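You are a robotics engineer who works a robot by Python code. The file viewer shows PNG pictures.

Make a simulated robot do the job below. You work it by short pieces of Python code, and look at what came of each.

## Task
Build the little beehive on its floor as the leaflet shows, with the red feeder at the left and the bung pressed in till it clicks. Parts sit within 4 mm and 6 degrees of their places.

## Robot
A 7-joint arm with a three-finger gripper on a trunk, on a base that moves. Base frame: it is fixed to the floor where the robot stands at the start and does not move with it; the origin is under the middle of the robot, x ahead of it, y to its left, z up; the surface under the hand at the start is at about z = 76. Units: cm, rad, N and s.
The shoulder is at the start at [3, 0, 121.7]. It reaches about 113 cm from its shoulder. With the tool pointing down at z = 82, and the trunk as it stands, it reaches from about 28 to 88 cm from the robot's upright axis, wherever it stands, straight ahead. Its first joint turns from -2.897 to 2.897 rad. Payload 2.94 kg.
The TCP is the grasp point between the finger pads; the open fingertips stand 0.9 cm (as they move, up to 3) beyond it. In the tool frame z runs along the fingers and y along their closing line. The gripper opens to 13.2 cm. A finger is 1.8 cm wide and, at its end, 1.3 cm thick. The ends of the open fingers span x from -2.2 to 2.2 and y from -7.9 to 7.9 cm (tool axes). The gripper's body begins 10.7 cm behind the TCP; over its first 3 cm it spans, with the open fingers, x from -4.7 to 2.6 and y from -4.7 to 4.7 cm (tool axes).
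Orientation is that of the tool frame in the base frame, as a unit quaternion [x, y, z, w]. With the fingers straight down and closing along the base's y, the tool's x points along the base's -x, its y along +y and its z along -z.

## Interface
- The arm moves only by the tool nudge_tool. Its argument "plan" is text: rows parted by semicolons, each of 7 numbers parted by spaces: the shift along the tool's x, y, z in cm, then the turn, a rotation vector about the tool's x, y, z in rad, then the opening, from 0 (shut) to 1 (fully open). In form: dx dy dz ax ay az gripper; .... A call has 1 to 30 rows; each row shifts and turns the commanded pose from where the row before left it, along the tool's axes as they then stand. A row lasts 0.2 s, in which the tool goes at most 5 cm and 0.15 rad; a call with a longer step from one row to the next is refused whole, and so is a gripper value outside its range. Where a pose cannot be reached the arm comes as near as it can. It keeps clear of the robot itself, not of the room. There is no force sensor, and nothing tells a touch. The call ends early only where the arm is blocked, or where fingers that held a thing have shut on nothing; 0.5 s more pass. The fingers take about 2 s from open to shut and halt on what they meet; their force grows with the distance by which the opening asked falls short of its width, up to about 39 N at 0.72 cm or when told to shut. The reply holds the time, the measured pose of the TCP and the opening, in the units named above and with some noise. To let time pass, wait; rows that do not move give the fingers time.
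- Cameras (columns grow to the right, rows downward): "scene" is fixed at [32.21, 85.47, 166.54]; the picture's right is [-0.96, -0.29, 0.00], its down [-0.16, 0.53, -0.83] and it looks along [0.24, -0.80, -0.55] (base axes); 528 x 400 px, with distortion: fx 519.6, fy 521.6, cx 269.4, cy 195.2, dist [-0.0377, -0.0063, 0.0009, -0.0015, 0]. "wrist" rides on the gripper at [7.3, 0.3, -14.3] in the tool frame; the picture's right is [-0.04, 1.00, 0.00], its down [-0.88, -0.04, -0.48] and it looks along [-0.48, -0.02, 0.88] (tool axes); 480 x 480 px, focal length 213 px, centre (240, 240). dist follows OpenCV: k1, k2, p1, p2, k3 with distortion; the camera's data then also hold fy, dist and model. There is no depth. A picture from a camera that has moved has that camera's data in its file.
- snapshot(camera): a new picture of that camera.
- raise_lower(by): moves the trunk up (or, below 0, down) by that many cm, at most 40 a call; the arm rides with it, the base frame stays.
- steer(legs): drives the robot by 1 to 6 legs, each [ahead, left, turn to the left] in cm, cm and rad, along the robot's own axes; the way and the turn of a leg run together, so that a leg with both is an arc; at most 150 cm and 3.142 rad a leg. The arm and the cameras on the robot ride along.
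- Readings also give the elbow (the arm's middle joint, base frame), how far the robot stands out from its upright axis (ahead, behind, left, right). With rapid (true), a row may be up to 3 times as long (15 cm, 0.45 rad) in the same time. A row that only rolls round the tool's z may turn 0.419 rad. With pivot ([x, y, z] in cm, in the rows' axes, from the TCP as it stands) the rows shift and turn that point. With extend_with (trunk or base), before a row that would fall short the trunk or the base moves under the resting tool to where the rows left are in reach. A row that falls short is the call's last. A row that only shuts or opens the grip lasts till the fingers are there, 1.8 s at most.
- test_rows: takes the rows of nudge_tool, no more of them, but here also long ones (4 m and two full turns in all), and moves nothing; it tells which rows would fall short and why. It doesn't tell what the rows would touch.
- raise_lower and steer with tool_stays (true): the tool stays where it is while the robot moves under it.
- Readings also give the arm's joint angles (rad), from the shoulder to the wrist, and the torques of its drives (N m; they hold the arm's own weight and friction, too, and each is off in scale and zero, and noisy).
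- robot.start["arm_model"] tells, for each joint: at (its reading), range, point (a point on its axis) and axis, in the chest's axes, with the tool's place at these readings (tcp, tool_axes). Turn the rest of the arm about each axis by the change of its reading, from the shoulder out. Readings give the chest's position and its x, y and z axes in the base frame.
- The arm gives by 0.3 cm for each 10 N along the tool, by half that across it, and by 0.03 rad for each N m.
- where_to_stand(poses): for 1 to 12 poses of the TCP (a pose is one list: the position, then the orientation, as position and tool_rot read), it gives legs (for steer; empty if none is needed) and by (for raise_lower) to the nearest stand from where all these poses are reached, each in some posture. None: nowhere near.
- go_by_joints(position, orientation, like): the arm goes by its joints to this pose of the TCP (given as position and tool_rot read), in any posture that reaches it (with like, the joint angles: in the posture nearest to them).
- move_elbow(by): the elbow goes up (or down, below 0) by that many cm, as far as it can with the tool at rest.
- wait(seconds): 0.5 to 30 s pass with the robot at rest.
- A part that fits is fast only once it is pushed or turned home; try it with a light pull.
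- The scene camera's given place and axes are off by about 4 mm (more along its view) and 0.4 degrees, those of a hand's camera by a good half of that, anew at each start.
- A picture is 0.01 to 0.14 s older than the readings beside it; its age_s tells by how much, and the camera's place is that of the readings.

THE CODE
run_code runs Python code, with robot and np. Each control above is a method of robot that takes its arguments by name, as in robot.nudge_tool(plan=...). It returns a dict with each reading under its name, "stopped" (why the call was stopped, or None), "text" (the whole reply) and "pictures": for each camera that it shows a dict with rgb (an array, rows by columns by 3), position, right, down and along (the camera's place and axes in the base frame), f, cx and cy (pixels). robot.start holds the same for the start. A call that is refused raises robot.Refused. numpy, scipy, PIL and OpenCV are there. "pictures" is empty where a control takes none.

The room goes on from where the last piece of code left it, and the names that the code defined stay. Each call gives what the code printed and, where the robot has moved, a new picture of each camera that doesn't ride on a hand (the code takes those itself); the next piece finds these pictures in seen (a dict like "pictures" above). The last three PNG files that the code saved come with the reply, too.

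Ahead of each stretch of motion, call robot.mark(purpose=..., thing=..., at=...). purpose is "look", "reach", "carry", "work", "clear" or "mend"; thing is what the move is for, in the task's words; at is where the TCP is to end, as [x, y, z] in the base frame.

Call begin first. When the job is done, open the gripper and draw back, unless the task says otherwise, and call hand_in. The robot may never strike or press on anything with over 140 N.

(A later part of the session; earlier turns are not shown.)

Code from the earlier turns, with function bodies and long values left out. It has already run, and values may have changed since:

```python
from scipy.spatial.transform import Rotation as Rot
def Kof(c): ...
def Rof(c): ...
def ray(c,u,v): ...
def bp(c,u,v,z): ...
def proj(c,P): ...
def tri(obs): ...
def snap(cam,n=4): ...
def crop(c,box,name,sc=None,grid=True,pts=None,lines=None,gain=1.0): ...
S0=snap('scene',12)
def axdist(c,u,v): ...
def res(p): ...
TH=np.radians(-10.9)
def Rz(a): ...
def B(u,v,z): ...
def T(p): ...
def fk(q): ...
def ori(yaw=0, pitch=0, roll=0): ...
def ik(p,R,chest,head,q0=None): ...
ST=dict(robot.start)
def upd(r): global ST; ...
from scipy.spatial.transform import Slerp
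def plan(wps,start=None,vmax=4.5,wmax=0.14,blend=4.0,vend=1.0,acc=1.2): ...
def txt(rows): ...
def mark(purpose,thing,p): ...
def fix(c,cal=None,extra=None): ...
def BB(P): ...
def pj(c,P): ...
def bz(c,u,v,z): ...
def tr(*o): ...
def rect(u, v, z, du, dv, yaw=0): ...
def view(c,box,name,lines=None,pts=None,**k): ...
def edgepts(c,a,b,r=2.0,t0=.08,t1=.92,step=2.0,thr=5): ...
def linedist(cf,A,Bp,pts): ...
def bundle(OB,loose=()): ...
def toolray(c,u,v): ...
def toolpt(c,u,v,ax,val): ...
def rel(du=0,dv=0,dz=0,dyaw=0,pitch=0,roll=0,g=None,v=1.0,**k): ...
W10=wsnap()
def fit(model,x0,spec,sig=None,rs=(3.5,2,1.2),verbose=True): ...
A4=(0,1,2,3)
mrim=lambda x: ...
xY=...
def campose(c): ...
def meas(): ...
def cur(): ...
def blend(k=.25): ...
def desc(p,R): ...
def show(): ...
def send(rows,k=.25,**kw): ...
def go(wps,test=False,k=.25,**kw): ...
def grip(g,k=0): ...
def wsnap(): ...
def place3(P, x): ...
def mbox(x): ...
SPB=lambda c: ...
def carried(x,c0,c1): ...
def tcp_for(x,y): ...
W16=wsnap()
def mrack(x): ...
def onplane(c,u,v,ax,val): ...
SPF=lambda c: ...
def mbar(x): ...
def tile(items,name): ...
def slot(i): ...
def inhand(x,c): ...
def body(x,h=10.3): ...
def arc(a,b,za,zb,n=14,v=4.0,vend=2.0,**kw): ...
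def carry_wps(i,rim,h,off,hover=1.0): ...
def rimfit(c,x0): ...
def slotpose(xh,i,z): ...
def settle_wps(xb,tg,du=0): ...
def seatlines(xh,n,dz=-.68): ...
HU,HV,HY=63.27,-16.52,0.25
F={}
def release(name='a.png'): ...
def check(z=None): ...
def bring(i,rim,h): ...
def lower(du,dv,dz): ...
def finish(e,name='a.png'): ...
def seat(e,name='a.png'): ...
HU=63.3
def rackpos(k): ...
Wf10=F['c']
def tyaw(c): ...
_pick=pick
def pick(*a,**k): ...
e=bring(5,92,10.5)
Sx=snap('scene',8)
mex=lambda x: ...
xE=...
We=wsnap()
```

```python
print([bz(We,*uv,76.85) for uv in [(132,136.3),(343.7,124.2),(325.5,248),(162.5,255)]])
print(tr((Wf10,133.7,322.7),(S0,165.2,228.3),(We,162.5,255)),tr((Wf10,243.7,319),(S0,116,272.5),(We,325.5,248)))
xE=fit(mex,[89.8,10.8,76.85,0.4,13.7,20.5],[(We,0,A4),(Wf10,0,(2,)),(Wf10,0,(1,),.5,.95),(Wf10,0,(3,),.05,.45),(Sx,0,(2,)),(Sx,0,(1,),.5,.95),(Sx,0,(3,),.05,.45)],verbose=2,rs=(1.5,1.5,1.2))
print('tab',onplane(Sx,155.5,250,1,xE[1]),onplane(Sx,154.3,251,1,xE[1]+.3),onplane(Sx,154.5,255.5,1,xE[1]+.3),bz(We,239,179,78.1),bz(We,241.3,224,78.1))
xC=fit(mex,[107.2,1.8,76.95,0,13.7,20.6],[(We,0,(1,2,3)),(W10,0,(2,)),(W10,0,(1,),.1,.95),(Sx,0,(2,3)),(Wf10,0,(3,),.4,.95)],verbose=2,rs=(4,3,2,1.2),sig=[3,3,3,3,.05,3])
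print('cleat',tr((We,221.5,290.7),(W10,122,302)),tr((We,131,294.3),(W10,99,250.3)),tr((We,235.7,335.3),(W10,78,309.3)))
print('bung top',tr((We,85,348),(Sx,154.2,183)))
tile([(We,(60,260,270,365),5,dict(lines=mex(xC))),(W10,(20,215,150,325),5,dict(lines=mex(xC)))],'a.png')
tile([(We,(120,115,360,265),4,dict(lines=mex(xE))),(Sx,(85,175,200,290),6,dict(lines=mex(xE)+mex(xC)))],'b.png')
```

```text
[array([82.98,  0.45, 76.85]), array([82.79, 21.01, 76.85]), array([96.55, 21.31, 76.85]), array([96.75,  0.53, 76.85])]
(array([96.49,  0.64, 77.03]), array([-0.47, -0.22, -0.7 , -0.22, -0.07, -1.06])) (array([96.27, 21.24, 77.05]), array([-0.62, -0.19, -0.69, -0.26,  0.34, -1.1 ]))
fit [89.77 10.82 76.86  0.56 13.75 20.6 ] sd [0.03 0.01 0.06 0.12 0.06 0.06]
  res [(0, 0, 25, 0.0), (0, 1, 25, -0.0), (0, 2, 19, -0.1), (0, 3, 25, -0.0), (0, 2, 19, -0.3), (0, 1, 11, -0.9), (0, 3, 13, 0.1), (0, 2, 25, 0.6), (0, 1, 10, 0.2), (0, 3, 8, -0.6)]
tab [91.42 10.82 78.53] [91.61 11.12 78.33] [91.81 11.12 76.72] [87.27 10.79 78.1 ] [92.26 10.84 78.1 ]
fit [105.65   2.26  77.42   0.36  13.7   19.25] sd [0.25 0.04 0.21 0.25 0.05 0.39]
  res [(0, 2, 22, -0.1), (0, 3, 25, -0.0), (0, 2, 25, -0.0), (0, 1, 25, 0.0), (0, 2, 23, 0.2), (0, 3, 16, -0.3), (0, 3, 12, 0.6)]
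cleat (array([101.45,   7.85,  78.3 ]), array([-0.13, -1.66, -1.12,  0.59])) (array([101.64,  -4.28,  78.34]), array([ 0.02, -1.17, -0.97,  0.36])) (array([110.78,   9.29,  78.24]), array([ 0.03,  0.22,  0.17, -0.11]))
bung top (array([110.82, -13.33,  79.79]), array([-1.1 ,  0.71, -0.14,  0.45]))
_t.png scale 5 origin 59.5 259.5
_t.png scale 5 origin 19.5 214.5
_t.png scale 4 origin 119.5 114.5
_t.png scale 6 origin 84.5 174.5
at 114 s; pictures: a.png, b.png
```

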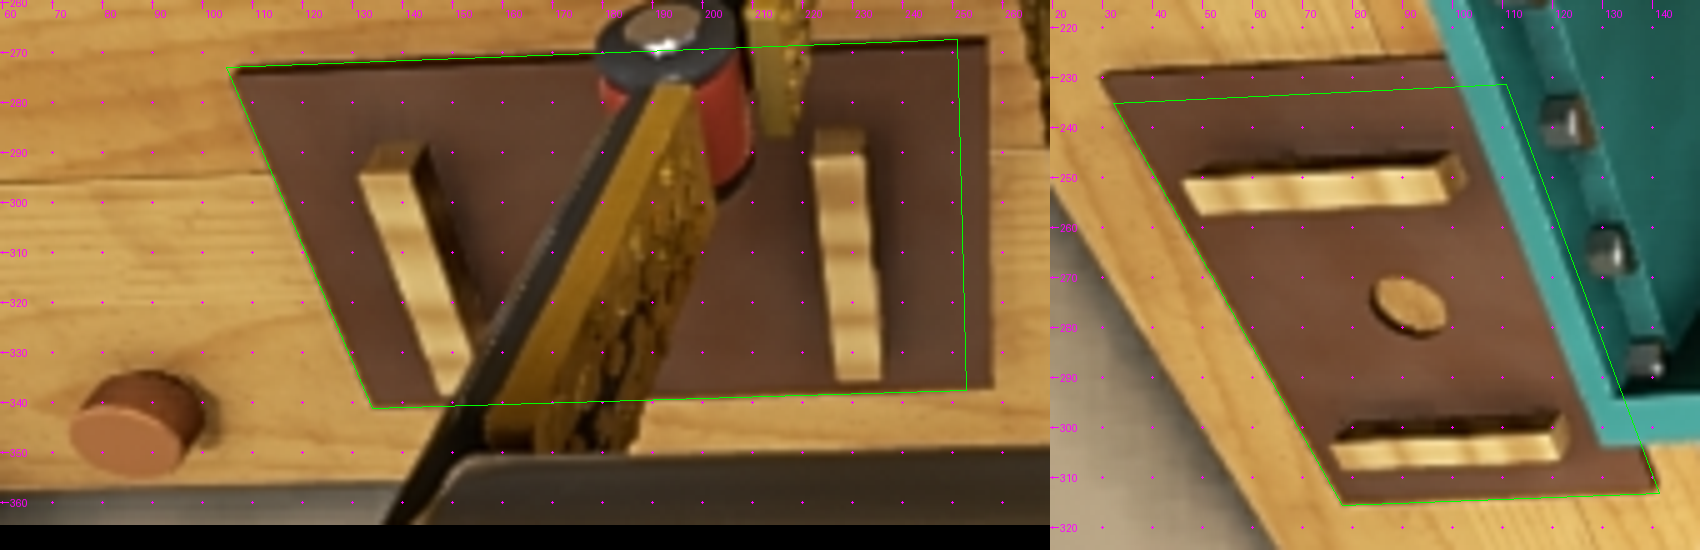

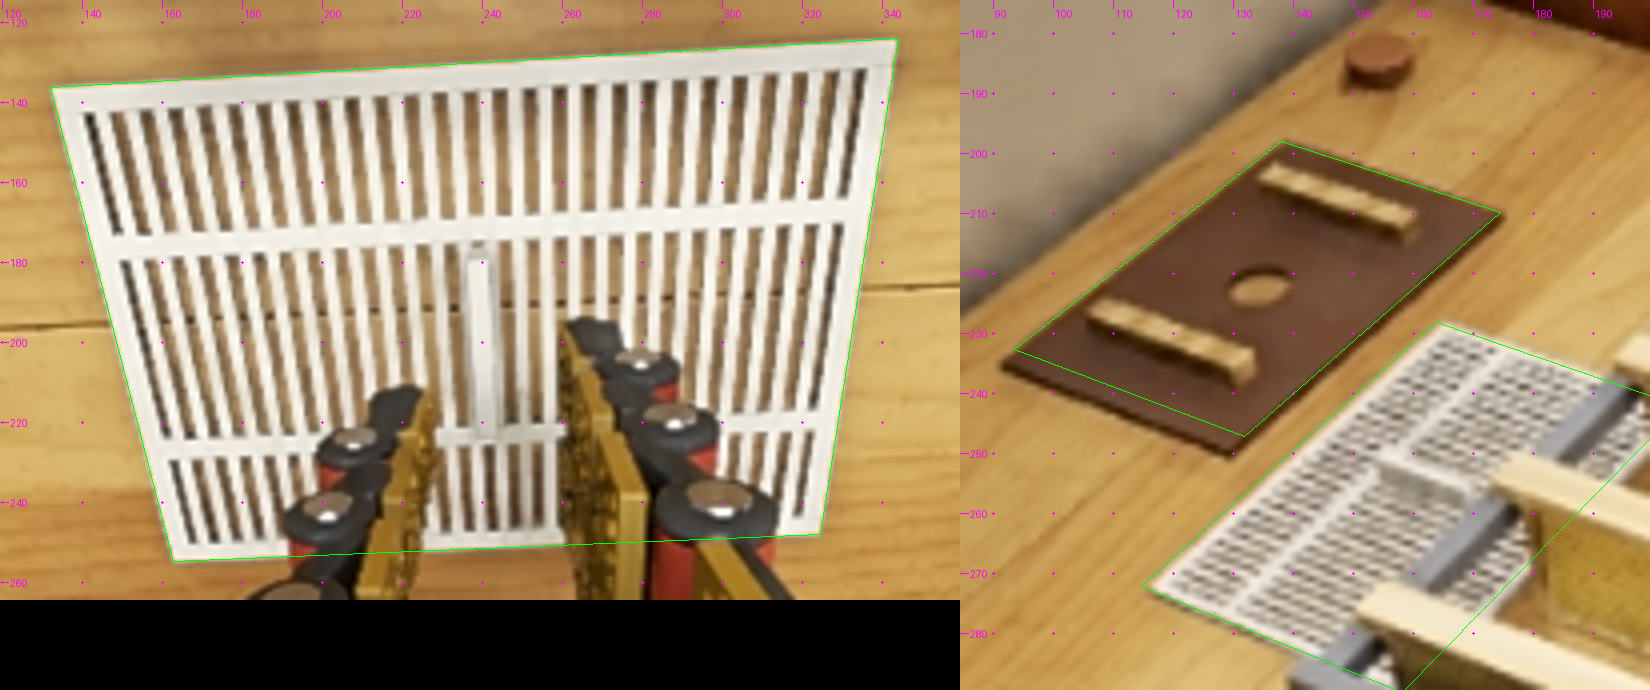

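```python
go([dict(p=(89.75,10.82,80.0),R=ori(.5),g=.15,v=2)])
grip(0)
We2=wsnap()
mpl=lambda x:[place3(rect(0,0,0,13.72,20.6),x)]
xe=fit(mpl,[*xE[:4],0,0],[(We2,0,A4)],sig=[1,1,.5,2,.3,.3],verbose=2,rs=(2.5,1.5,1.2))
print(inhand(xe,We2))
view(We2,(60,100,420,340),'a.png',sc=3,lines=mpl(xe))
assert .4<ST['finger_gap']<.9
mark('carry','queen excluder',(HU,HV,94.9))
x_=xe.copy();x_[4:]=0
w=tcp_for(x_,[HU-.03,-16.54,93.0,.3,0,0]);p=T(cur()[0]);q=w['p']
go([dict(p=(p[0],p[1],91),v=3,b=0)]+arc((p[0],p[1],91),(q[0],q[1],98),103,103,R=w['R'])+[dict(w,v=1.2)],k=.2,vend=.4)
We3=wsnap()
xe3=fit(mpl,carried(xe,We2,We3),[(We3,0,A4)],sig=[1,1,.5,2,2,2],verbose=2,rs=(1.5,1.2));print(carried(xe,We2,We3))
xh=fit(mrim,F['xh'],[(We3,0,A4)],sig=[.5,.5,.3,.5,.001,.001,.001,.001],rs=(2,1.2),verbose=2)
view(We3,(60,100,420,340),'b.png',sc=4,lines=mpl(xe3)+mrim(xh))
```

```text
t 115.0 meas [89.74 10.97 80.08] yaw 0.6 lean [0.21 0.25] | cmd [89.75 10.86 80.02] yaw 0.5 lean [0.05 0.06] gap 2.05 
 q [-0.337, 0.721, 0.585, 0.984, 0.005, 0.843, 0.33] tq [2.59, -38.09, -25.7, -11.43, -0.28, -0.21, -0.08]
t 116.2 meas [89.7  10.94 80.06] yaw 0.6 lean [0.22 0.14] | cmd [89.75 10.86 80.02] yaw 0.5 lean [0.05 0.06] gap 0.62 
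 q [-0.339, 0.721, 0.585, 0.984, 0.003, 0.843, 0.332] tq [2.07, -37.49, -26.28, -12.13, -0.42, -0.06, -0.03]
fit [89.82 10.93 76.94  0.7  -0.19 -0.01] sd [0.01 0.03 0.02 0.1  0.18 0.24]
  res [(0, 0, 25, -0.0), (0, 1, 25, 0.0), (0, 2, 16, -0.2), (0, 3, 25, 0.0)]
[-0.12  0.05  3.16]
a.png scale 3 origin 59.5 99.5
t 120.6 meas [ 63.14 -16.49  96.04] yaw 0.1 lean [-0.11 -0.01] | cmd [ 63.18 -16.59  96.08] yaw 0.1 lean [0.02 0.05] gap 0.62 
 q [0.08, -0.213, 0.775, 1.864, 0.002, 0.716, -0.079] tq [2.6, -15.56, -20.55, -10.96, -0.3, -0.18, -0.06]
fit [ 63.16 -16.41  92.84   0.28  -0.01  -0.08] sd [0.01 0.04 0.02 0.11 0.21 0.4 ]
  res [(0, 0, 25, 0.0), (0, 1, 25, 0.0), (0, 2, 19, 0.0), (0, 3, 25, 0.0)]
[ 63.17 -16.4   92.82   0.18   0.12  -0.17]
fit [ 63.31 -16.47  92.11   0.33  15.62  24.15  14.08  21.  ] sd [0.01 0.01 0.02 0.09 0.   0.   0.   0.  ]
  res [(0, 0, 25, -0.0), (0, 1, 25, 0.0), (0, 2, 19, 0.0), (0, 3, 25, 0.0)]
b.png scale 4 origin 59.5 99.5
at 121 s; pictures: scene, a.png, b.png
```

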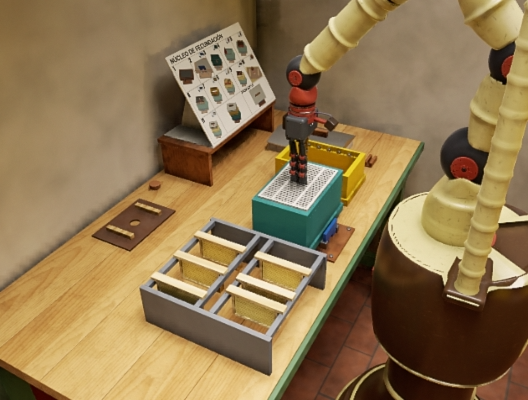

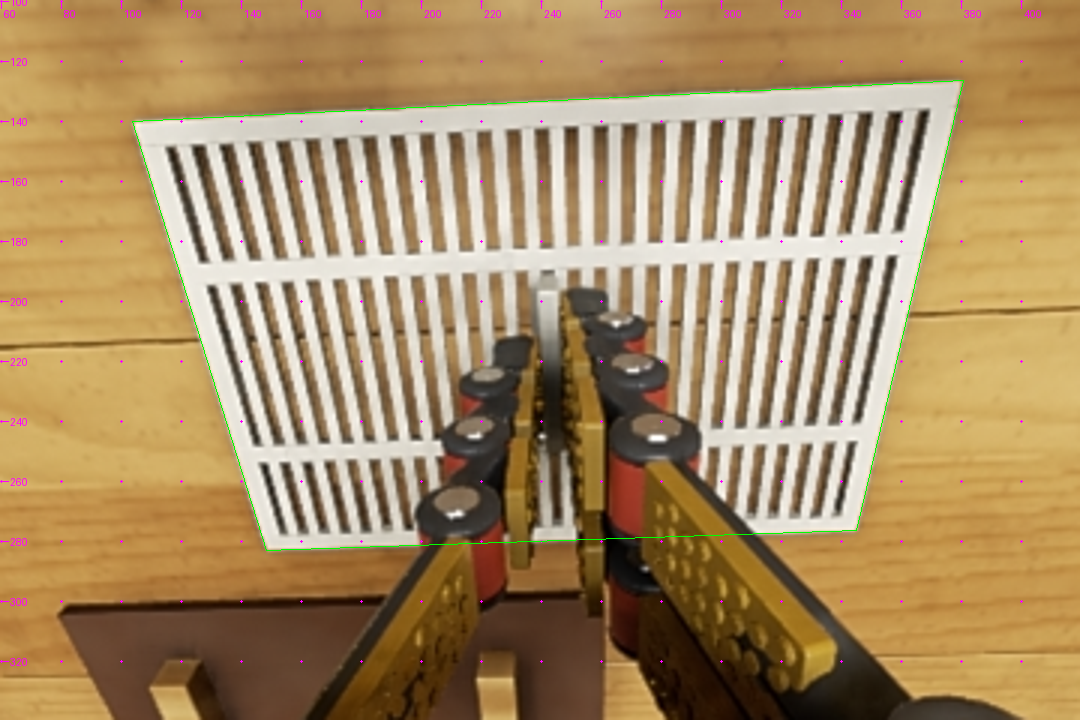

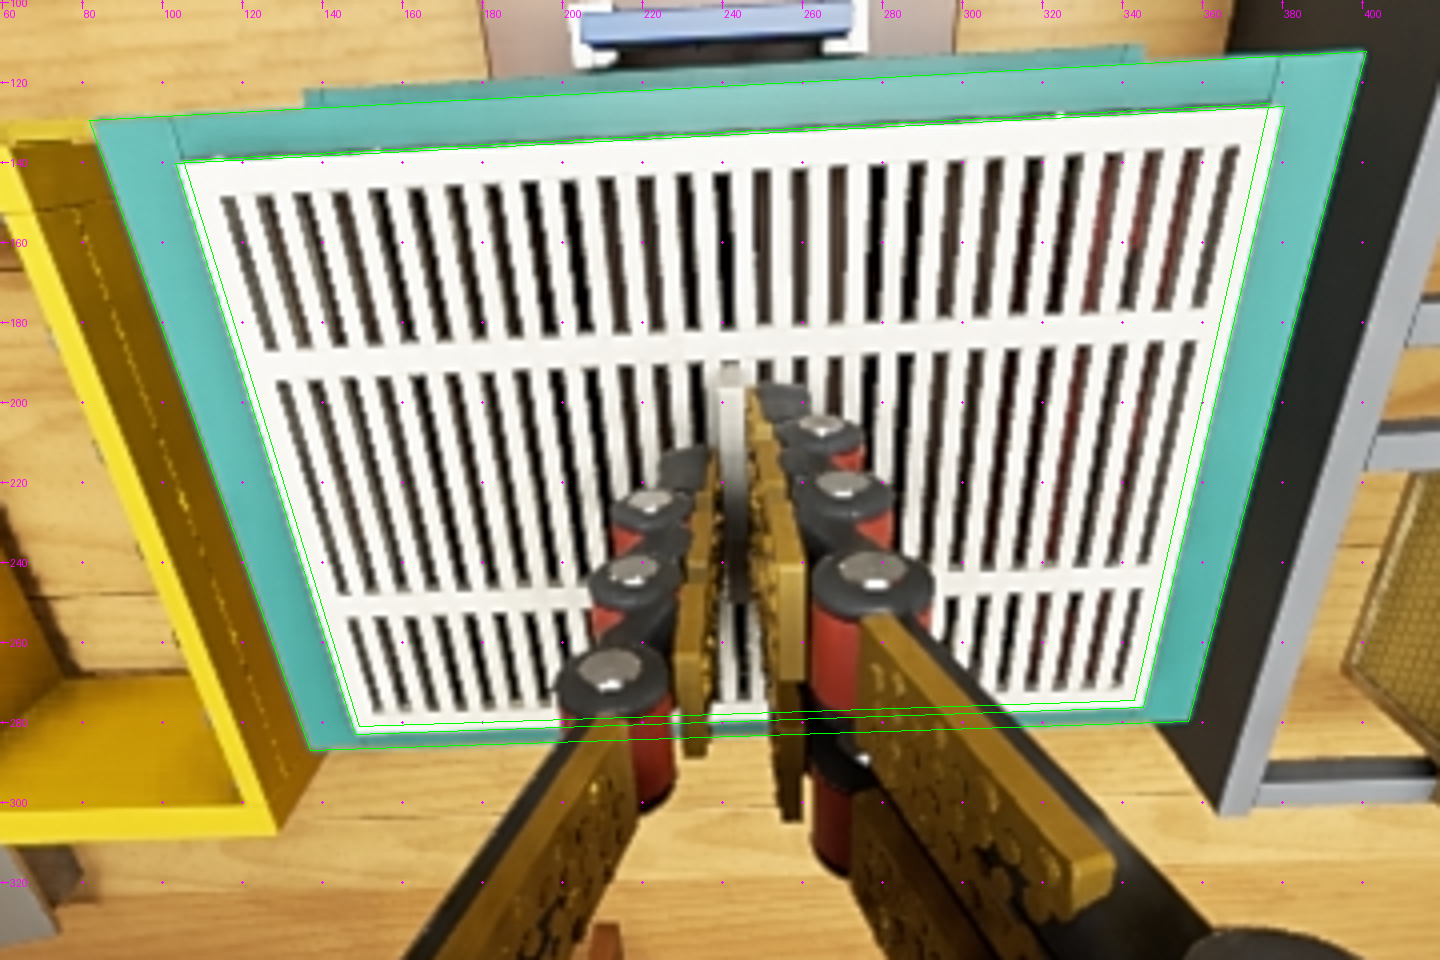

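```python
lower(.11,-.05,-1.0)
We4=wsnap()
xh=fit(mrim,xh,[(We4,0,A4)],sig=[.5,.5,.3,.5,.001,.001,.001,.001],rs=(2,1.2))
xe4=fit(mpl,carried(xe3,We3,We4),[(We4,0,A4)],sig=[1,1,.5,2,2,2],rs=(1.5,1.2));print(xe4[:4]-xh[:4])
view(We4,(60,100,420,310),'b.png',sc=4)
```

```text
t 121.6 meas [ 63.28 -16.53  95.19] yaw 0.3 lean [-0.11 -0.01] | cmd [ 63.29 -16.64  95.08] yaw 0.1 lean [0.02 0.05] gap 0.62 
 q [0.084, -0.201, 0.784, 1.859, 0.003, 0.698, -0.082] tq [2.25, -11.91, -17.94, -9.98, -0.6, -0.67, 0.03]
fit [ 63.31 -16.52  92.03   0.34  15.62  24.15  14.08  21.  ] sd [0.01 0.01 0.01 0.09 0.   0.   0.   0.  ]
  res 0.08073170226917001
fit [ 63.3  -16.51  92.07   0.35  -0.08   0.02] sd [0.01 0.04 0.02 0.11 0.21 0.38]
  res 0.09093732957341771
[-0.01  0.01  0.03  0.01]
b.png scale 4 origin 59.5 99.5
at 122 s; pictures: scene, b.png
```

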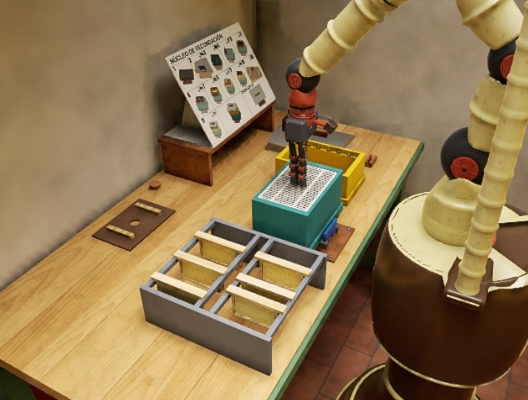

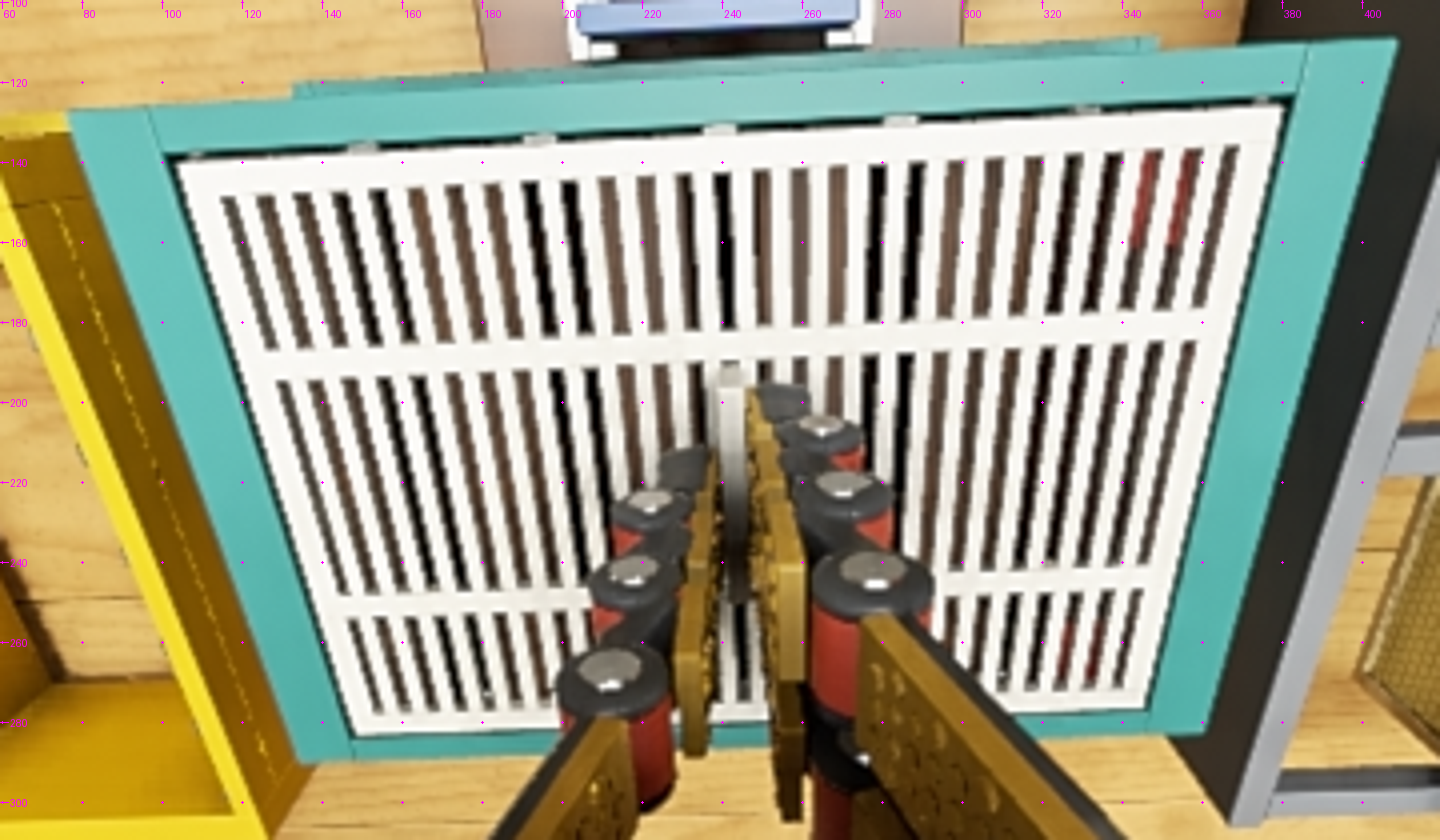

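```python
mark('clear','queen excluder',(HU,HV,99))
send([[0,0,-.15,0,0,0,0],[0,0,0,0,0,0,.13]],k=0);show()
We5=wsnap()
xh=fit(mrim,xh,[(We5,0,A4)],sig=[.5,.5,.3,.5,.001,.001,.001,.001],rs=(2,1.2))
xe5=fit(mpl,xe4,[(We5,0,A4)],sig=[1,1,.5,2,2,2],rs=(2,1.5,1.2));print(xe5[:4]-xh[:4])
assert xe5[2]-xh[2]<.15 and abs(xe5[4])<.8
mark('reach','yellow super box',(67.93,-35.55,82.85))
go(arc(T(cur()[0]),(67.93,-35.55,91.5),103,102,R=ori(.1),g=.27),k=.2)
Wy=wsnap()
xY2=fit(mrim,xY,[(Wy,0,A4),(Wy,1,A4)],sig=[.5,.5,.3,.5,.1,.001,.1,.1],rs=(3,2,1.2),verbose=2)
view(Wy,(0,20,480,360),'a.png',sc=3,lines=mrim(xY2))
```

```text
t 122.8 meas [ 63.24 -16.47  95.14] yaw 0.3 lean [-0.11 -0.01] | cmd [ 63.29 -16.64  95.23] yaw 0.1 lean [0.02 0.05] gap 1.66 
 q [0.08, -0.201, 0.784, 1.859, 0.0, 0.696, -0.079] tq [2.27, -15.69, -20.48, -10.36, -0.37, -0.11, -0.05]
fit [ 63.23 -16.49  92.1    0.37  15.62  24.15  14.08  21.  ] sd [0.01 0.01 0.01 0.09 0.   0.   0.   0.  ]
  res 0.0834199734613405
fit [ 63.22 -16.47  92.13   0.4   -0.09  -0.01] sd [0.01 0.04 0.02 0.11 0.21 0.41]
  res 0.10022502465180368
[-0.01  0.01  0.03  0.03]
t 125.8 meas [ 68.09 -35.48  91.31] yaw 0.3 lean [-0.23 -0.02] | cmd [ 67.96 -35.54  91.46] yaw 0.1 lean [-0.05 -0.  ] gap 3.6 
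 q [0.452, 0.072, 0.752, 1.613, 0.0, 0.702, -0.45] tq [2.1, -22.87, -22.4, -10.27, -0.34, -0.15, -0.03]
fit [ 68.03 -42.57  86.19  90.37  15.72  24.19  14.12  21.03] sd [0.01 0.01 0.02 0.07 0.03 0.   0.03 0.03]
  res [(0, 0, 25, -0.1), (0, 1, 25, 0.0), (0, 2, 25, 0.0), (0, 3, 21, -0.1), (1, 0, 25, -0.0), (1, 1, 25, 0.0), (1, 2, 25, -0.1), (1, 3, 19, -0.0)]
a.png scale 3 origin -0.5 19.5
at 126 s; pictures: scene, a.png
```

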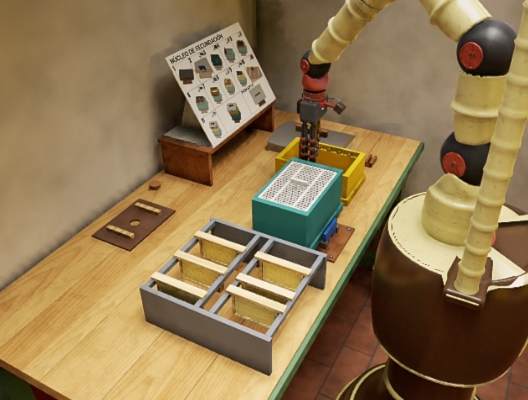

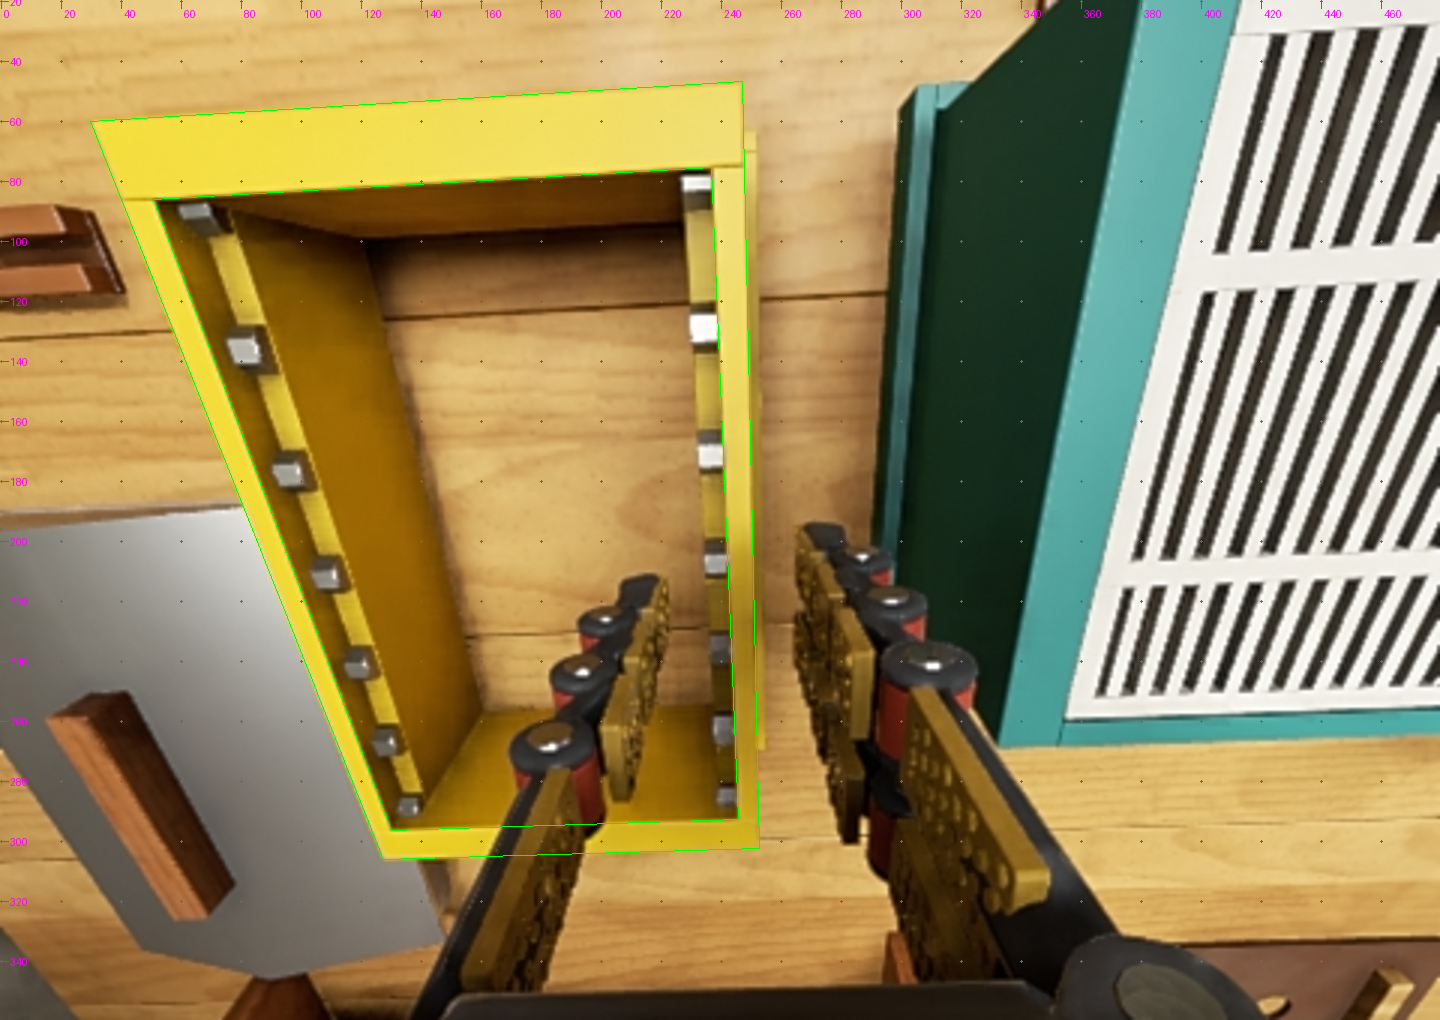

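```python
go([dict(p=(67.98,-35.55,82.8),R=ori(.3),g=.26)])
grip(0);assert 1.4<ST['finger_gap']<1.8
Wy1=wsnap()
def mbox(x): return [place3(rect(0,0,0,15.66,24.15),x),place3(rect(0,0,0,14.08,21),x),place3(rect(0,0,-x[6],12.48,21),x),place3(rect(0,0,-x[7],12.48,21),x)]
xy1=fit(mbox,[68.0,-42.57,86.25,-89.7,0,0,8.9,1.5],SPB(Wy1),sig=[1,1,1,2,.3,.3,1,.5],verbose=2)
view(Wy1,(0,0,480,380),'a.png',lines=mbox(xy1),sc=2)
x_=xy1[:6].copy();x_[4]=.55;x_[5]=0   # expected sag in the grip
w=tcp_for(x_,[63.28,-16.52,92.05+9.9+1.3,.33,0,0]);print(desc(B(*w['p']),w['R']))
p=T(cur()[0]);q=w['p']
A=arc((p[0],p[1],101),(q[0],q[1],103),108,109,n=16,vend=3)
sl=Slerp([0,1],Rot.from_matrix([cur()[1],w['R']]))
for j,a in enumerate(A): t=(j+1)/len(A);a['R']=sl(t*t*(3-2*t)).as_matrix()
wp=[dict(p=(p[0],p[1],101),v=3,b=0)]+A+[dict(w,v=1.2)]
go(wp,test=True,acc=.8,wmax=.13,vend=.4)
```

```text
t 127.3 meas [ 68.01 -35.51  82.69] yaw 0.3 lean [-0.23 -0.02] | cmd [ 67.99 -35.54  82.77] yaw 0.3 lean [-0.06 -0.01] gap 3.6 
 q [0.454, 0.192, 0.827, 1.574, 0.0, 0.546, -0.452] tq [2.48, -25.07, -21.74, -8.56, -0.3, -0.17, -0.09]
t 128.4 meas [ 68.05 -35.49  82.74] yaw 0.2 lean [-0.23 -0.02] | cmd [ 67.99 -35.54  82.77] yaw 0.3 lean [-0.06 -0.01] gap 1.58 
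 q [0.454, 0.192, 0.827, 1.573, 0.0, 0.548, -0.452] tq [1.99, -24.84, -21.82, -8.59, -0.32, -0.11, -0.05]
fit [ 68.09 -42.44  86.34 -89.79  -0.01   0.06   8.95   1.61] sd [0.01 0.01 0.02 0.07 0.15 0.08 0.03 0.02]
  res [(0, 0, 24, 0.2), (0, 2, 12, -0.4), (1, 0, 25, -0.2), (1, 2, 15, 0.1), (1, 3, 25, 0.1), (1, 1, 9, 0.7), (2, 2, 25, 0.1), (2, 3, 25, 0.0), (2, 1, 17, -0.1), (3, 2, 17, 0.0)]
a.png scale 2 origin -0.5 -0.5
[ 56.41 -16.63  99.62] yaw 90.4 lean [ 0.56 -0.05]
26 every row is in reach
at 128 s; pictures: scene, a.png
```

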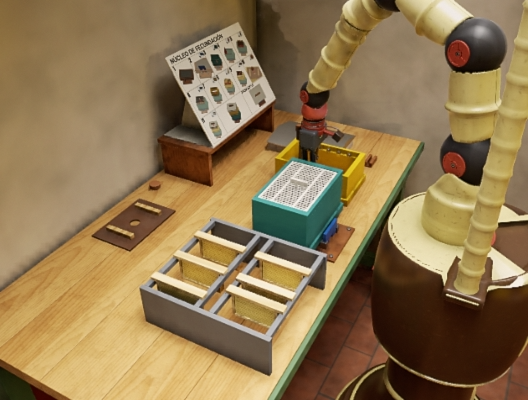

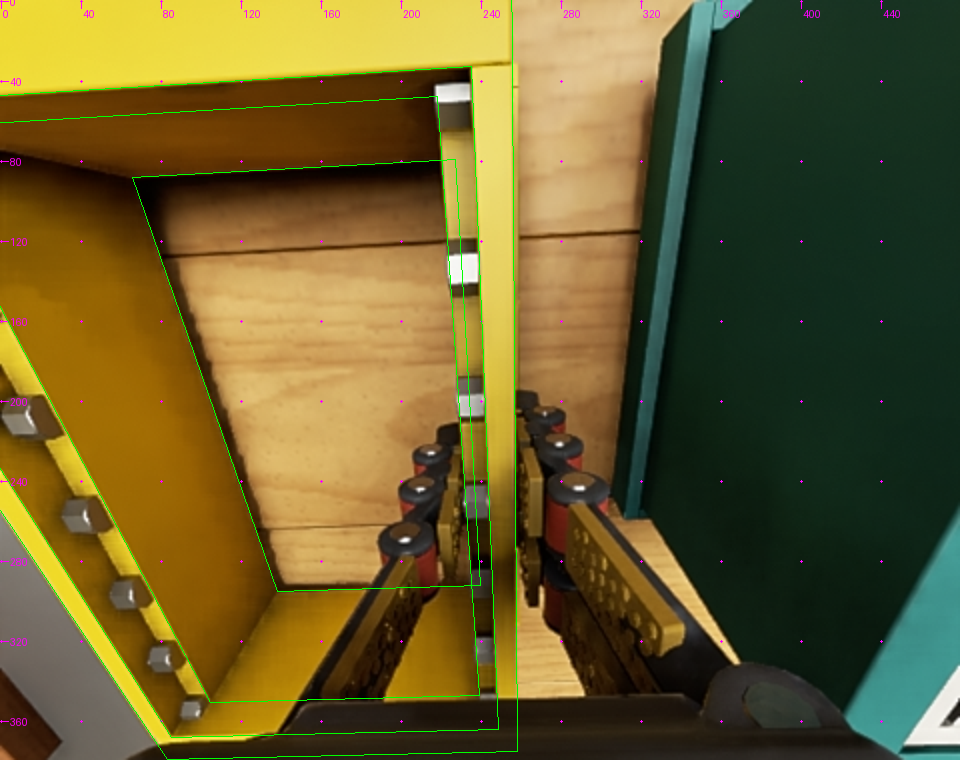

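```python
wp[-1]['p']=wp[-1]['p']+[0,0,-.5]
mark('carry','yellow super box',(q[0],q[1],97.4))
go(wp,acc=.8,wmax=.13,vend=.4,k=0)
Wy2=wsnap()
xy2=fit(mbox,carried(xy1,Wy1,Wy2),SPB(Wy2),sig=[1,1,1,2,2,2,.001,.001],verbose=2,rs=(4,3,2,1.2))
xe0=np.array([63.28,-16.51,92.08,.35,0,0])
view(Wy2,(0,0,340,380),'a.png',lines=mbox(xy2)[:3]+mpl(xe0),sc=3)
```

```text
t 135.2 meas [ 56.14 -16.55  99.02] yaw 90.3 lean [0.48 0.05] | cmd [ 56.42 -16.63  99.12] yaw 90.4 lean [ 0.58 -0.05] gap 1.58 
 q [0.098, -0.449, 0.801, 2.011, 0.002, 0.766, -1.67] tq [2.36, -11.6, -20.94, -12.97, -0.36, -0.51, -0.01]
fit [ 63.27 -16.48 102.59   0.36   0.38   0.19   8.95   1.61] sd [0.01 0.01 0.02 0.06 0.13 0.08 0.   0.  ]
  res [(0, 0, 24, 0.1), (0, 2, 13, -0.7), (1, 0, 25, -0.1), (1, 2, 16, -0.1), (1, 3, 25, 0.0), (1, 1, 20, 0.3), (2, 2, 25, 0.1), (2, 3, 25, 0.1), (2, 1, 17, 0.1), (3, 2, 14, -0.1)]
a.png scale 3 origin -0.5 -0.5
at 135 s; pictures: scene, a.png
```

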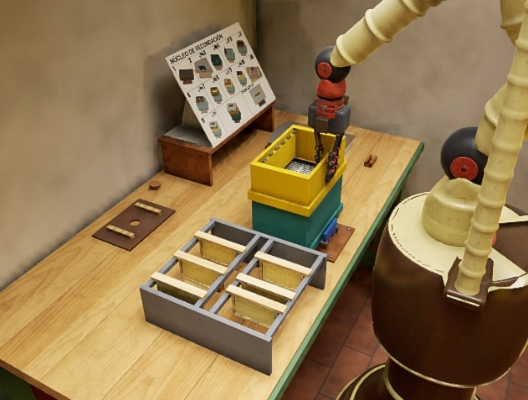

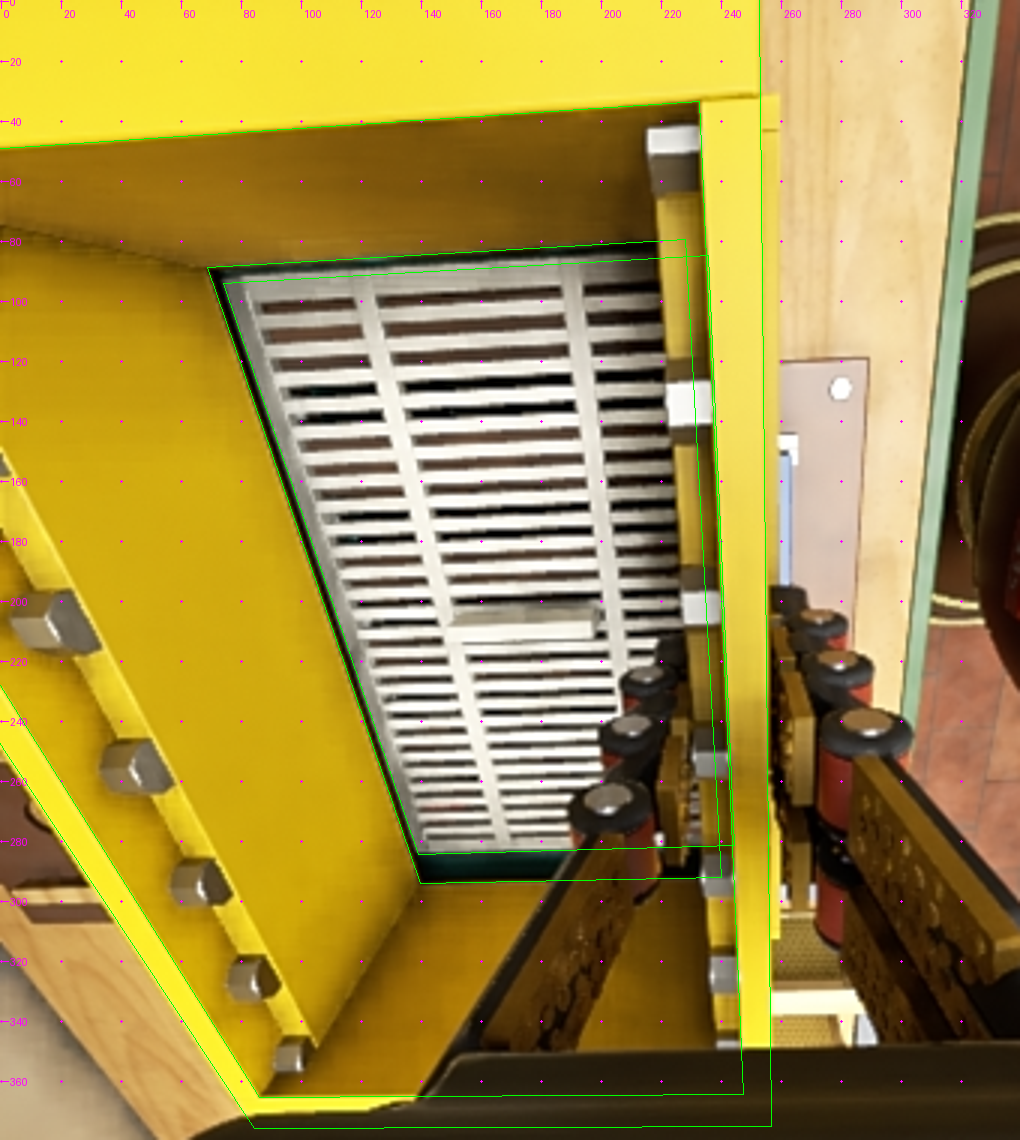

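```python
xe6=fit(mpl,xe0,[(Wy2,0,(2,)),(Wy2,0,(3,),.05,.8),(Wy2,0,(1,),.55,.95)],sig=[1,1,.3,1,.001,.001],rs=(2.5,1.5,1.2),verbose=2)
print(place3(np.array([[0,0,-9.9]]),xy2))
print(bz(Wy2,279.8,129,77.17),bz(Wy2,150,210.7,93.55),bz(Wy2,197.5,209,93.55))
```

```text
fit [ 63.27 -16.64  92.15   0.35  -0.     0.  ] sd [0.03 0.01 0.03 0.15 0.   0.  ]
  res [(0, 2, 25, -0.0), (0, 3, 25, -0.0), (0, 1, 21, 0.0)]
[[ 63.2  -16.45  92.69]]
[ 50.41 -23.17  77.17] [ 65.52 -16.69  93.55] [ 60.72 -16.71  93.55]
at 135 s; pictures: none, as the robot has not moved
```

```python
go([dict(tcp_for(xy2,[63.26,-16.6,102.25,0.35,0,0]),v=.5)],k=0)
Wy3=wsnap()
xy3=fit(mbox,carried(xy2,Wy2,Wy3),SPB(Wy3),sig=[1,1,1,2,2,2,.001,.001],rs=(2,1.2))
xe7=fit(mpl,xe6,[(Wy3,0,(2,)),(Wy3,0,(3,),.05,.8),(Wy3,0,(1,),.55,.95)],sig=[1,1,.3,1,.001,.001],rs=(2.5,1.5,1.2))
e=place3(np.array([[0,0,-9.9]]),xy3)[0]-xe7[:3];print(e)
assert abs(e[0])<.13 and abs(e[1])<.13
lower(-e[0]*.8,-e[1]*.8,-(xy3[2]-xe7[2]-8.9)-.1)
Wy4=wsnap()
xy4=fit(mbox,carried(xy3,Wy3,Wy4),SPB(Wy4),sig=[1,1,1,2,2,2,.001,.001],rs=(3,2,1.2))
view(Wy4,(0,0,340,380),'a.png',sc=3)
```

```text
t 135.7 meas [ 56.4  -16.68  98.67] yaw 90.4 lean [ 1.14 -0.05] | cmd [ 56.44 -16.76  98.73] yaw 90.4 lean [ 0.96 -0.24] gap 1.58 
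 q [0.103, -0.45, 0.806, 2.014, 0.002, 0.75, -1.676] tq [2.27, -11.72, -21.4, -12.88, -0.44, -0.53, 0.0]
fit [ 63.42 -16.66 102.2    0.36  -0.22   0.13   8.95   1.61] sd [0.01 0.01 0.02 0.06 0.13 0.08 0.   0.  ]
  res 0.11176293304298958
fit [ 63.37 -16.66  92.04   0.33  -0.     0.  ] sd [0.03 0.01 0.03 0.15 0.   0.  ]
  res 0.10032942830691274
[0.09 0.03 0.26]
t 137.0 meas [ 56.24 -16.81  97.47] yaw 90.4 lean [ 1.14 -0.05] | cmd [ 56.36 -16.79  97.37] yaw 90.4 lean [ 0.96 -0.24] gap 1.58 
 q [0.103, -0.438, 0.824, 2.016, 0.002, 0.717, -1.674] tq [2.17, -9.83, -19.65, -12.19, -0.23, -0.7, -0.02]
fit [ 63.29 -16.73 100.98   0.42  -0.62   0.17   8.95   1.61] sd [0.01 0.01 0.02 0.07 0.15 0.09 0.   0.  ]
  res 0.21729491305412846
a.png scale 3 origin -0.5 -0.5
at 137 s; pictures: scene, a.png
```

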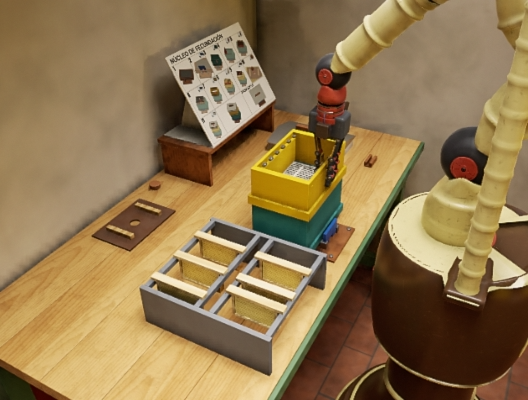

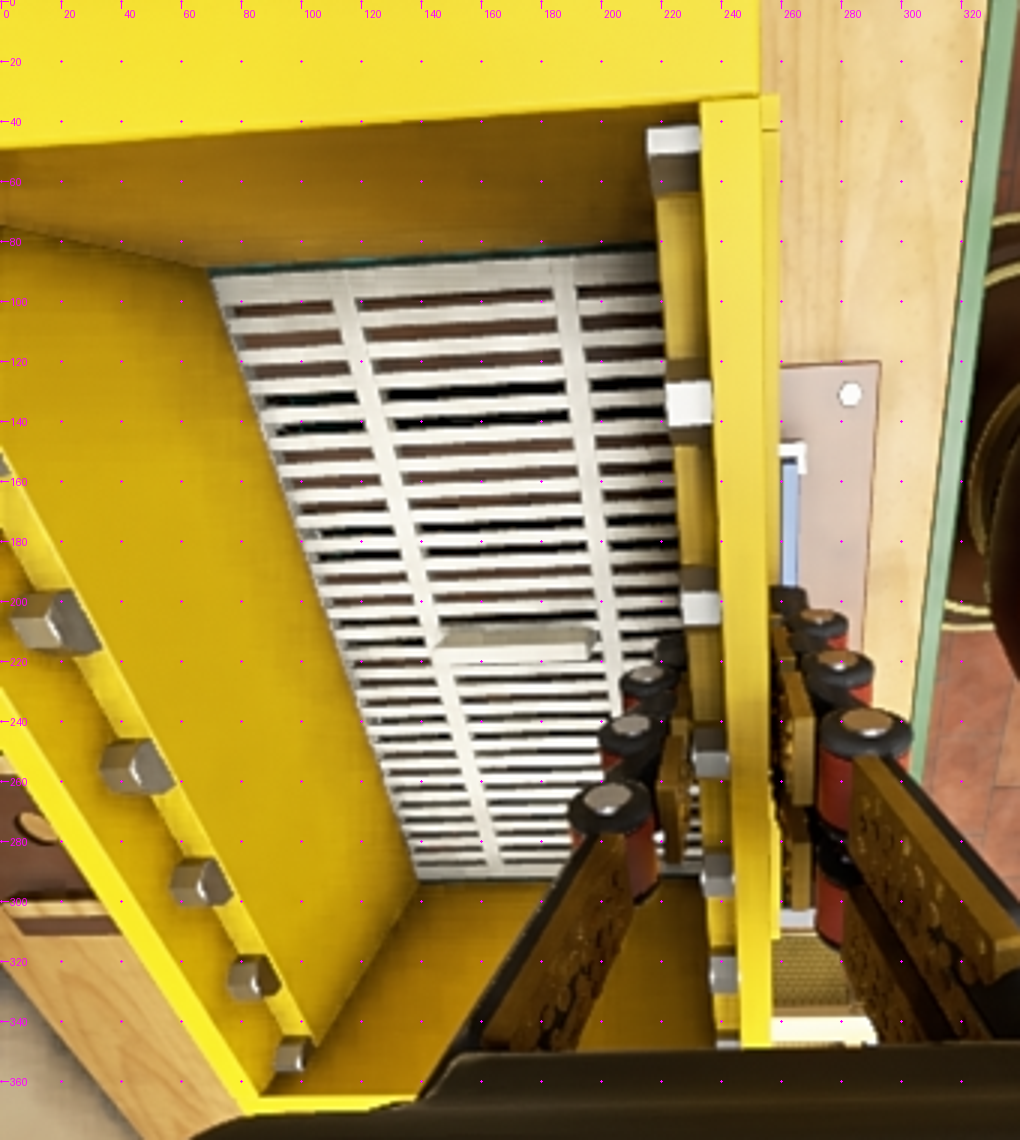

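```python
print('light frame bottom',onplane(Wf10,151.5,244,1,10.2))
mark('clear','yellow super box',(56.3,-16.7,106))
grip(.26)
Wy5=wsnap()
xy5=fit(mbox,xy4,SPB(Wy5),sig=[1,1,1,2,2,2,.001,.001],rs=(4,3,2,1.2))
assert abs(xy5[2]-100.95)<.2 and abs(xy5[4])<.7
def grab(k,name):
    u,v=rackpos(k);grip(0)
    assert 1.85<ST['finger_gap']<2.15
    c=wsnap();x=fit(mbar,[u,T(c['tcp'][0])[1],87.9,0.2,0,0,2],SPF(c),sig=[1,1,.3,2,.01,.01,.2]);x[3]=tyaw(c)+.2
    F.update(c=c,x=x,off=inhand(x,c),name=name,c0=c,x0=x);print('in hand',F['off'])
    assert abs(F['off'][0])<.5 and abs(F['off'][1])<.2 and 1.9<F['off'][2]<2.42
u,v=rackpos(1);p=T(cur()[0]);mark('reach','light super frame',(u,v,90.2))
A=arc((p[0],p[1],104.5),(u,v,94),112,113,n=16,vend=2.5,g=.22)
for j,a in enumerate(A): t=(j+1)/len(A);a['R']=ori(90*(1-t))
go([dict(p=(p[0],p[1],104.5),R=ori(90),v=3,b=0)]+A+[dict(p=(u,v,90.2),v=1.5)],k=.3)
grab(1,'light super frame')
view(F['c'],(0,60,400,340),'b.png',lines=mbar(F['x']),sc=3)
```

```text
light frame bottom [77.64 10.2  81.13]
t 138.0 meas [ 56.26 -16.79  97.43] yaw 90.4 lean [ 1.07 -0.14] | cmd [ 56.36 -16.79  97.37] yaw 90.4 lean [ 0.96 -0.24] gap 3.45 
 q [0.101, -0.435, 0.826, 2.014, 0.0, 0.719, -1.672] tq [2.22, -9.5, -18.53, -10.76, -0.37, -0.12, -0.06]
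fit [ 63.29 -16.72 100.97   0.41  -0.33   0.13   8.95   1.61] sd [0.01 0.01 0.02 0.06 0.14 0.09 0.   0.  ]
  res 0.20003384419999423
t 142.6 meas [55.14  9.47 90.12] yaw 0.0 lean [0.23 0.02] | cmd [55.16  9.33 90.18] yaw 0.0 lean [0.07 0.01] gap 2.83 
 q [-0.597, -0.176, 0.871, 1.861, -0.002, 0.579, 0.604] tq [1.75, -16.43, -20.38, -9.14, -0.34, -0.22, -0.04]
t 143.6 meas [55.1   9.42 90.26] yaw 0.0 lean [ 0.12 -0.1 ] | cmd [55.16  9.33 90.18] yaw 0.0 lean [0.07 0.01] gap 1.97 
 q [-0.599, -0.175, 0.869, 1.861, -0.002, 0.583, 0.606] tq [2.25, -15.97, -20.34, -9.2, -0.3, -0.1, -0.08]
fit [55.18  9.5  87.98  0.24 -0.    0.    1.95] sd [0.02 0.01 0.06 0.11 0.01 0.01 0.02]
  res 0.1110005045699036
in hand [-0.1   0.05  2.21]
b.png scale 3 origin -0.5 59.5
at 144 s; pictures: scene, b.png
```

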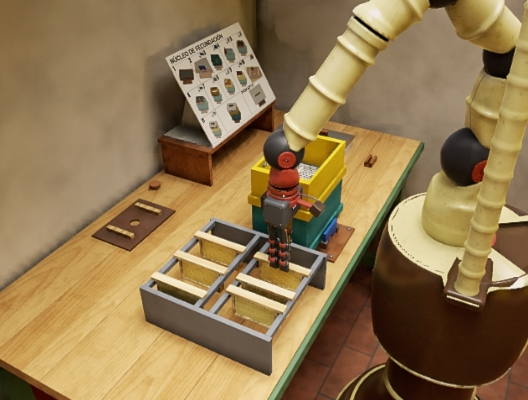

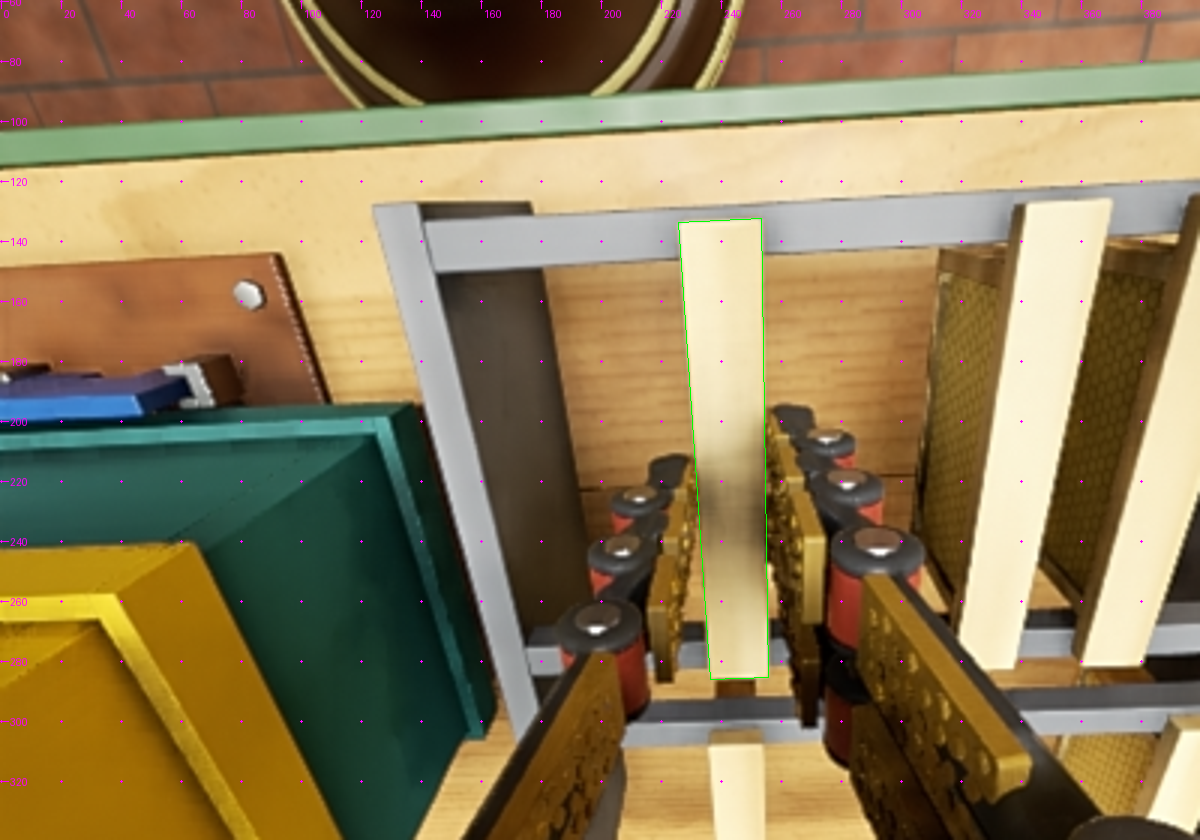

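```python
HU,HV,HY=63.33,-16.57,0.35
def carry_wps(i,rim,h,off,hover=1.0):
    p=T(cur()[0]);su,sv=slot(i);tu,tv=su+off[0],sv-off[1];hang=off[2]+h
    z1=87.9+hang+.6;z2=rim+hang+1.2;ok=False
    for za in np.arange(z2+2,z2+14,.5):
        A=arc((p[0],p[1],z1),(tu,tv,z2),za,z2+7,R=ori(HY));Q=np.array([w['p'] for w in A])
        if np.interp(1.0,-Q[:,1],Q[:,2])>z2+.6: ok=True;break
    assert ok
    return [dict(p=(p[0],p[1],z1),v=3,b=0)]+A+[dict(p=(tu,tv,rim+off[2]+.8+hover),v=2.2)]
go(carry_wps(0,101,7,F['off']),test=True)
e=bring(0,101.03,7)
view(F['c'],(0,60,400,340),'b.png',lines=mbar(F['x'])+mrim(F['xh']),sc=3)
seat(e)
```

```text
16 every row is in reach
t 147.4 meas [ 62.98  -8.1  104.43] yaw 0.0 lean [ 0.12 -0.1 ] | cmd [ 63.1   -8.01 104.4 ] yaw 0.3 lean [ 0.02 -0.02] gap 1.97 
 q [-0.126, -0.283, 0.66, 1.854, 0.0, 0.906, 0.131] tq [2.56, -13.27, -20.34, -12.66, -0.27, -0.07, -0.1]
bar - slot [-0.19 -0.03  1.18 -0.07 -0.02 -0.06] box [ 63.3  -16.59 101.03   0.33]
b.png scale 3 origin -0.5 59.5
t 147.9 meas [ 63.21  -8.11 104.33] yaw 0.0 lean [ 0.12 -0.1 ] | cmd [ 63.22  -7.99 104.21] yaw 0.3 lean [ 0.02 -0.02] gap 1.97 
 q [-0.124, -0.279, 0.661, 1.852, 0.0, 0.904, 0.129] tq [2.15, -14.31, -20.23, -12.07, -0.41, -0.19, -0.03]
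bar - slot [-0.1  -0.07  1.04 -0.07 -0.01 -0.02] box [ 63.39 -16.58 101.03   0.36]
t 148.7 meas [ 63.24  -7.99 103.88] yaw 0.0 lean [ 0.12 -0.1 ] | cmd [ 63.26  -7.93 103.85] yaw 0.3 lean [ 0.02 -0.02] gap 1.97 
 q [-0.127, -0.274, 0.667, 1.852, 0.0, 0.894, 0.133] tq [2.3, -13.89, -20.18, -12.42, -0.25, -0.2, -0.09]
bar - slot [-0.06  0.06  0.57 -0.1   0.01 -0.05] box [ 63.36 -16.65 101.     0.32]
t 149.7 meas [ 63.3   -8.02 103.73] yaw 0.0 lean [ 0.12 -0.1 ] | cmd [ 63.26  -7.93 103.85] yaw 0.3 lean [ 0.02 -0.02] gap 2.64 
 q [-0.127, -0.272, 0.665, 1.848, -0.002, 0.895, 0.133] tq [2.17, -13.6, -20.06, -12.2, -0.29, -0.13, -0.05]
fit [ 63.35 -16.59 100.93   0.33  15.62  24.15  14.08  21.  ] sd [0.01 0.01 0.01 0.07 0.   0.   0.   0.  ]
  res 0.21678806210536214
a.png scale 4 origin 139.5 99.5
at 150 s; pictures: scene, b.png, a.png
```

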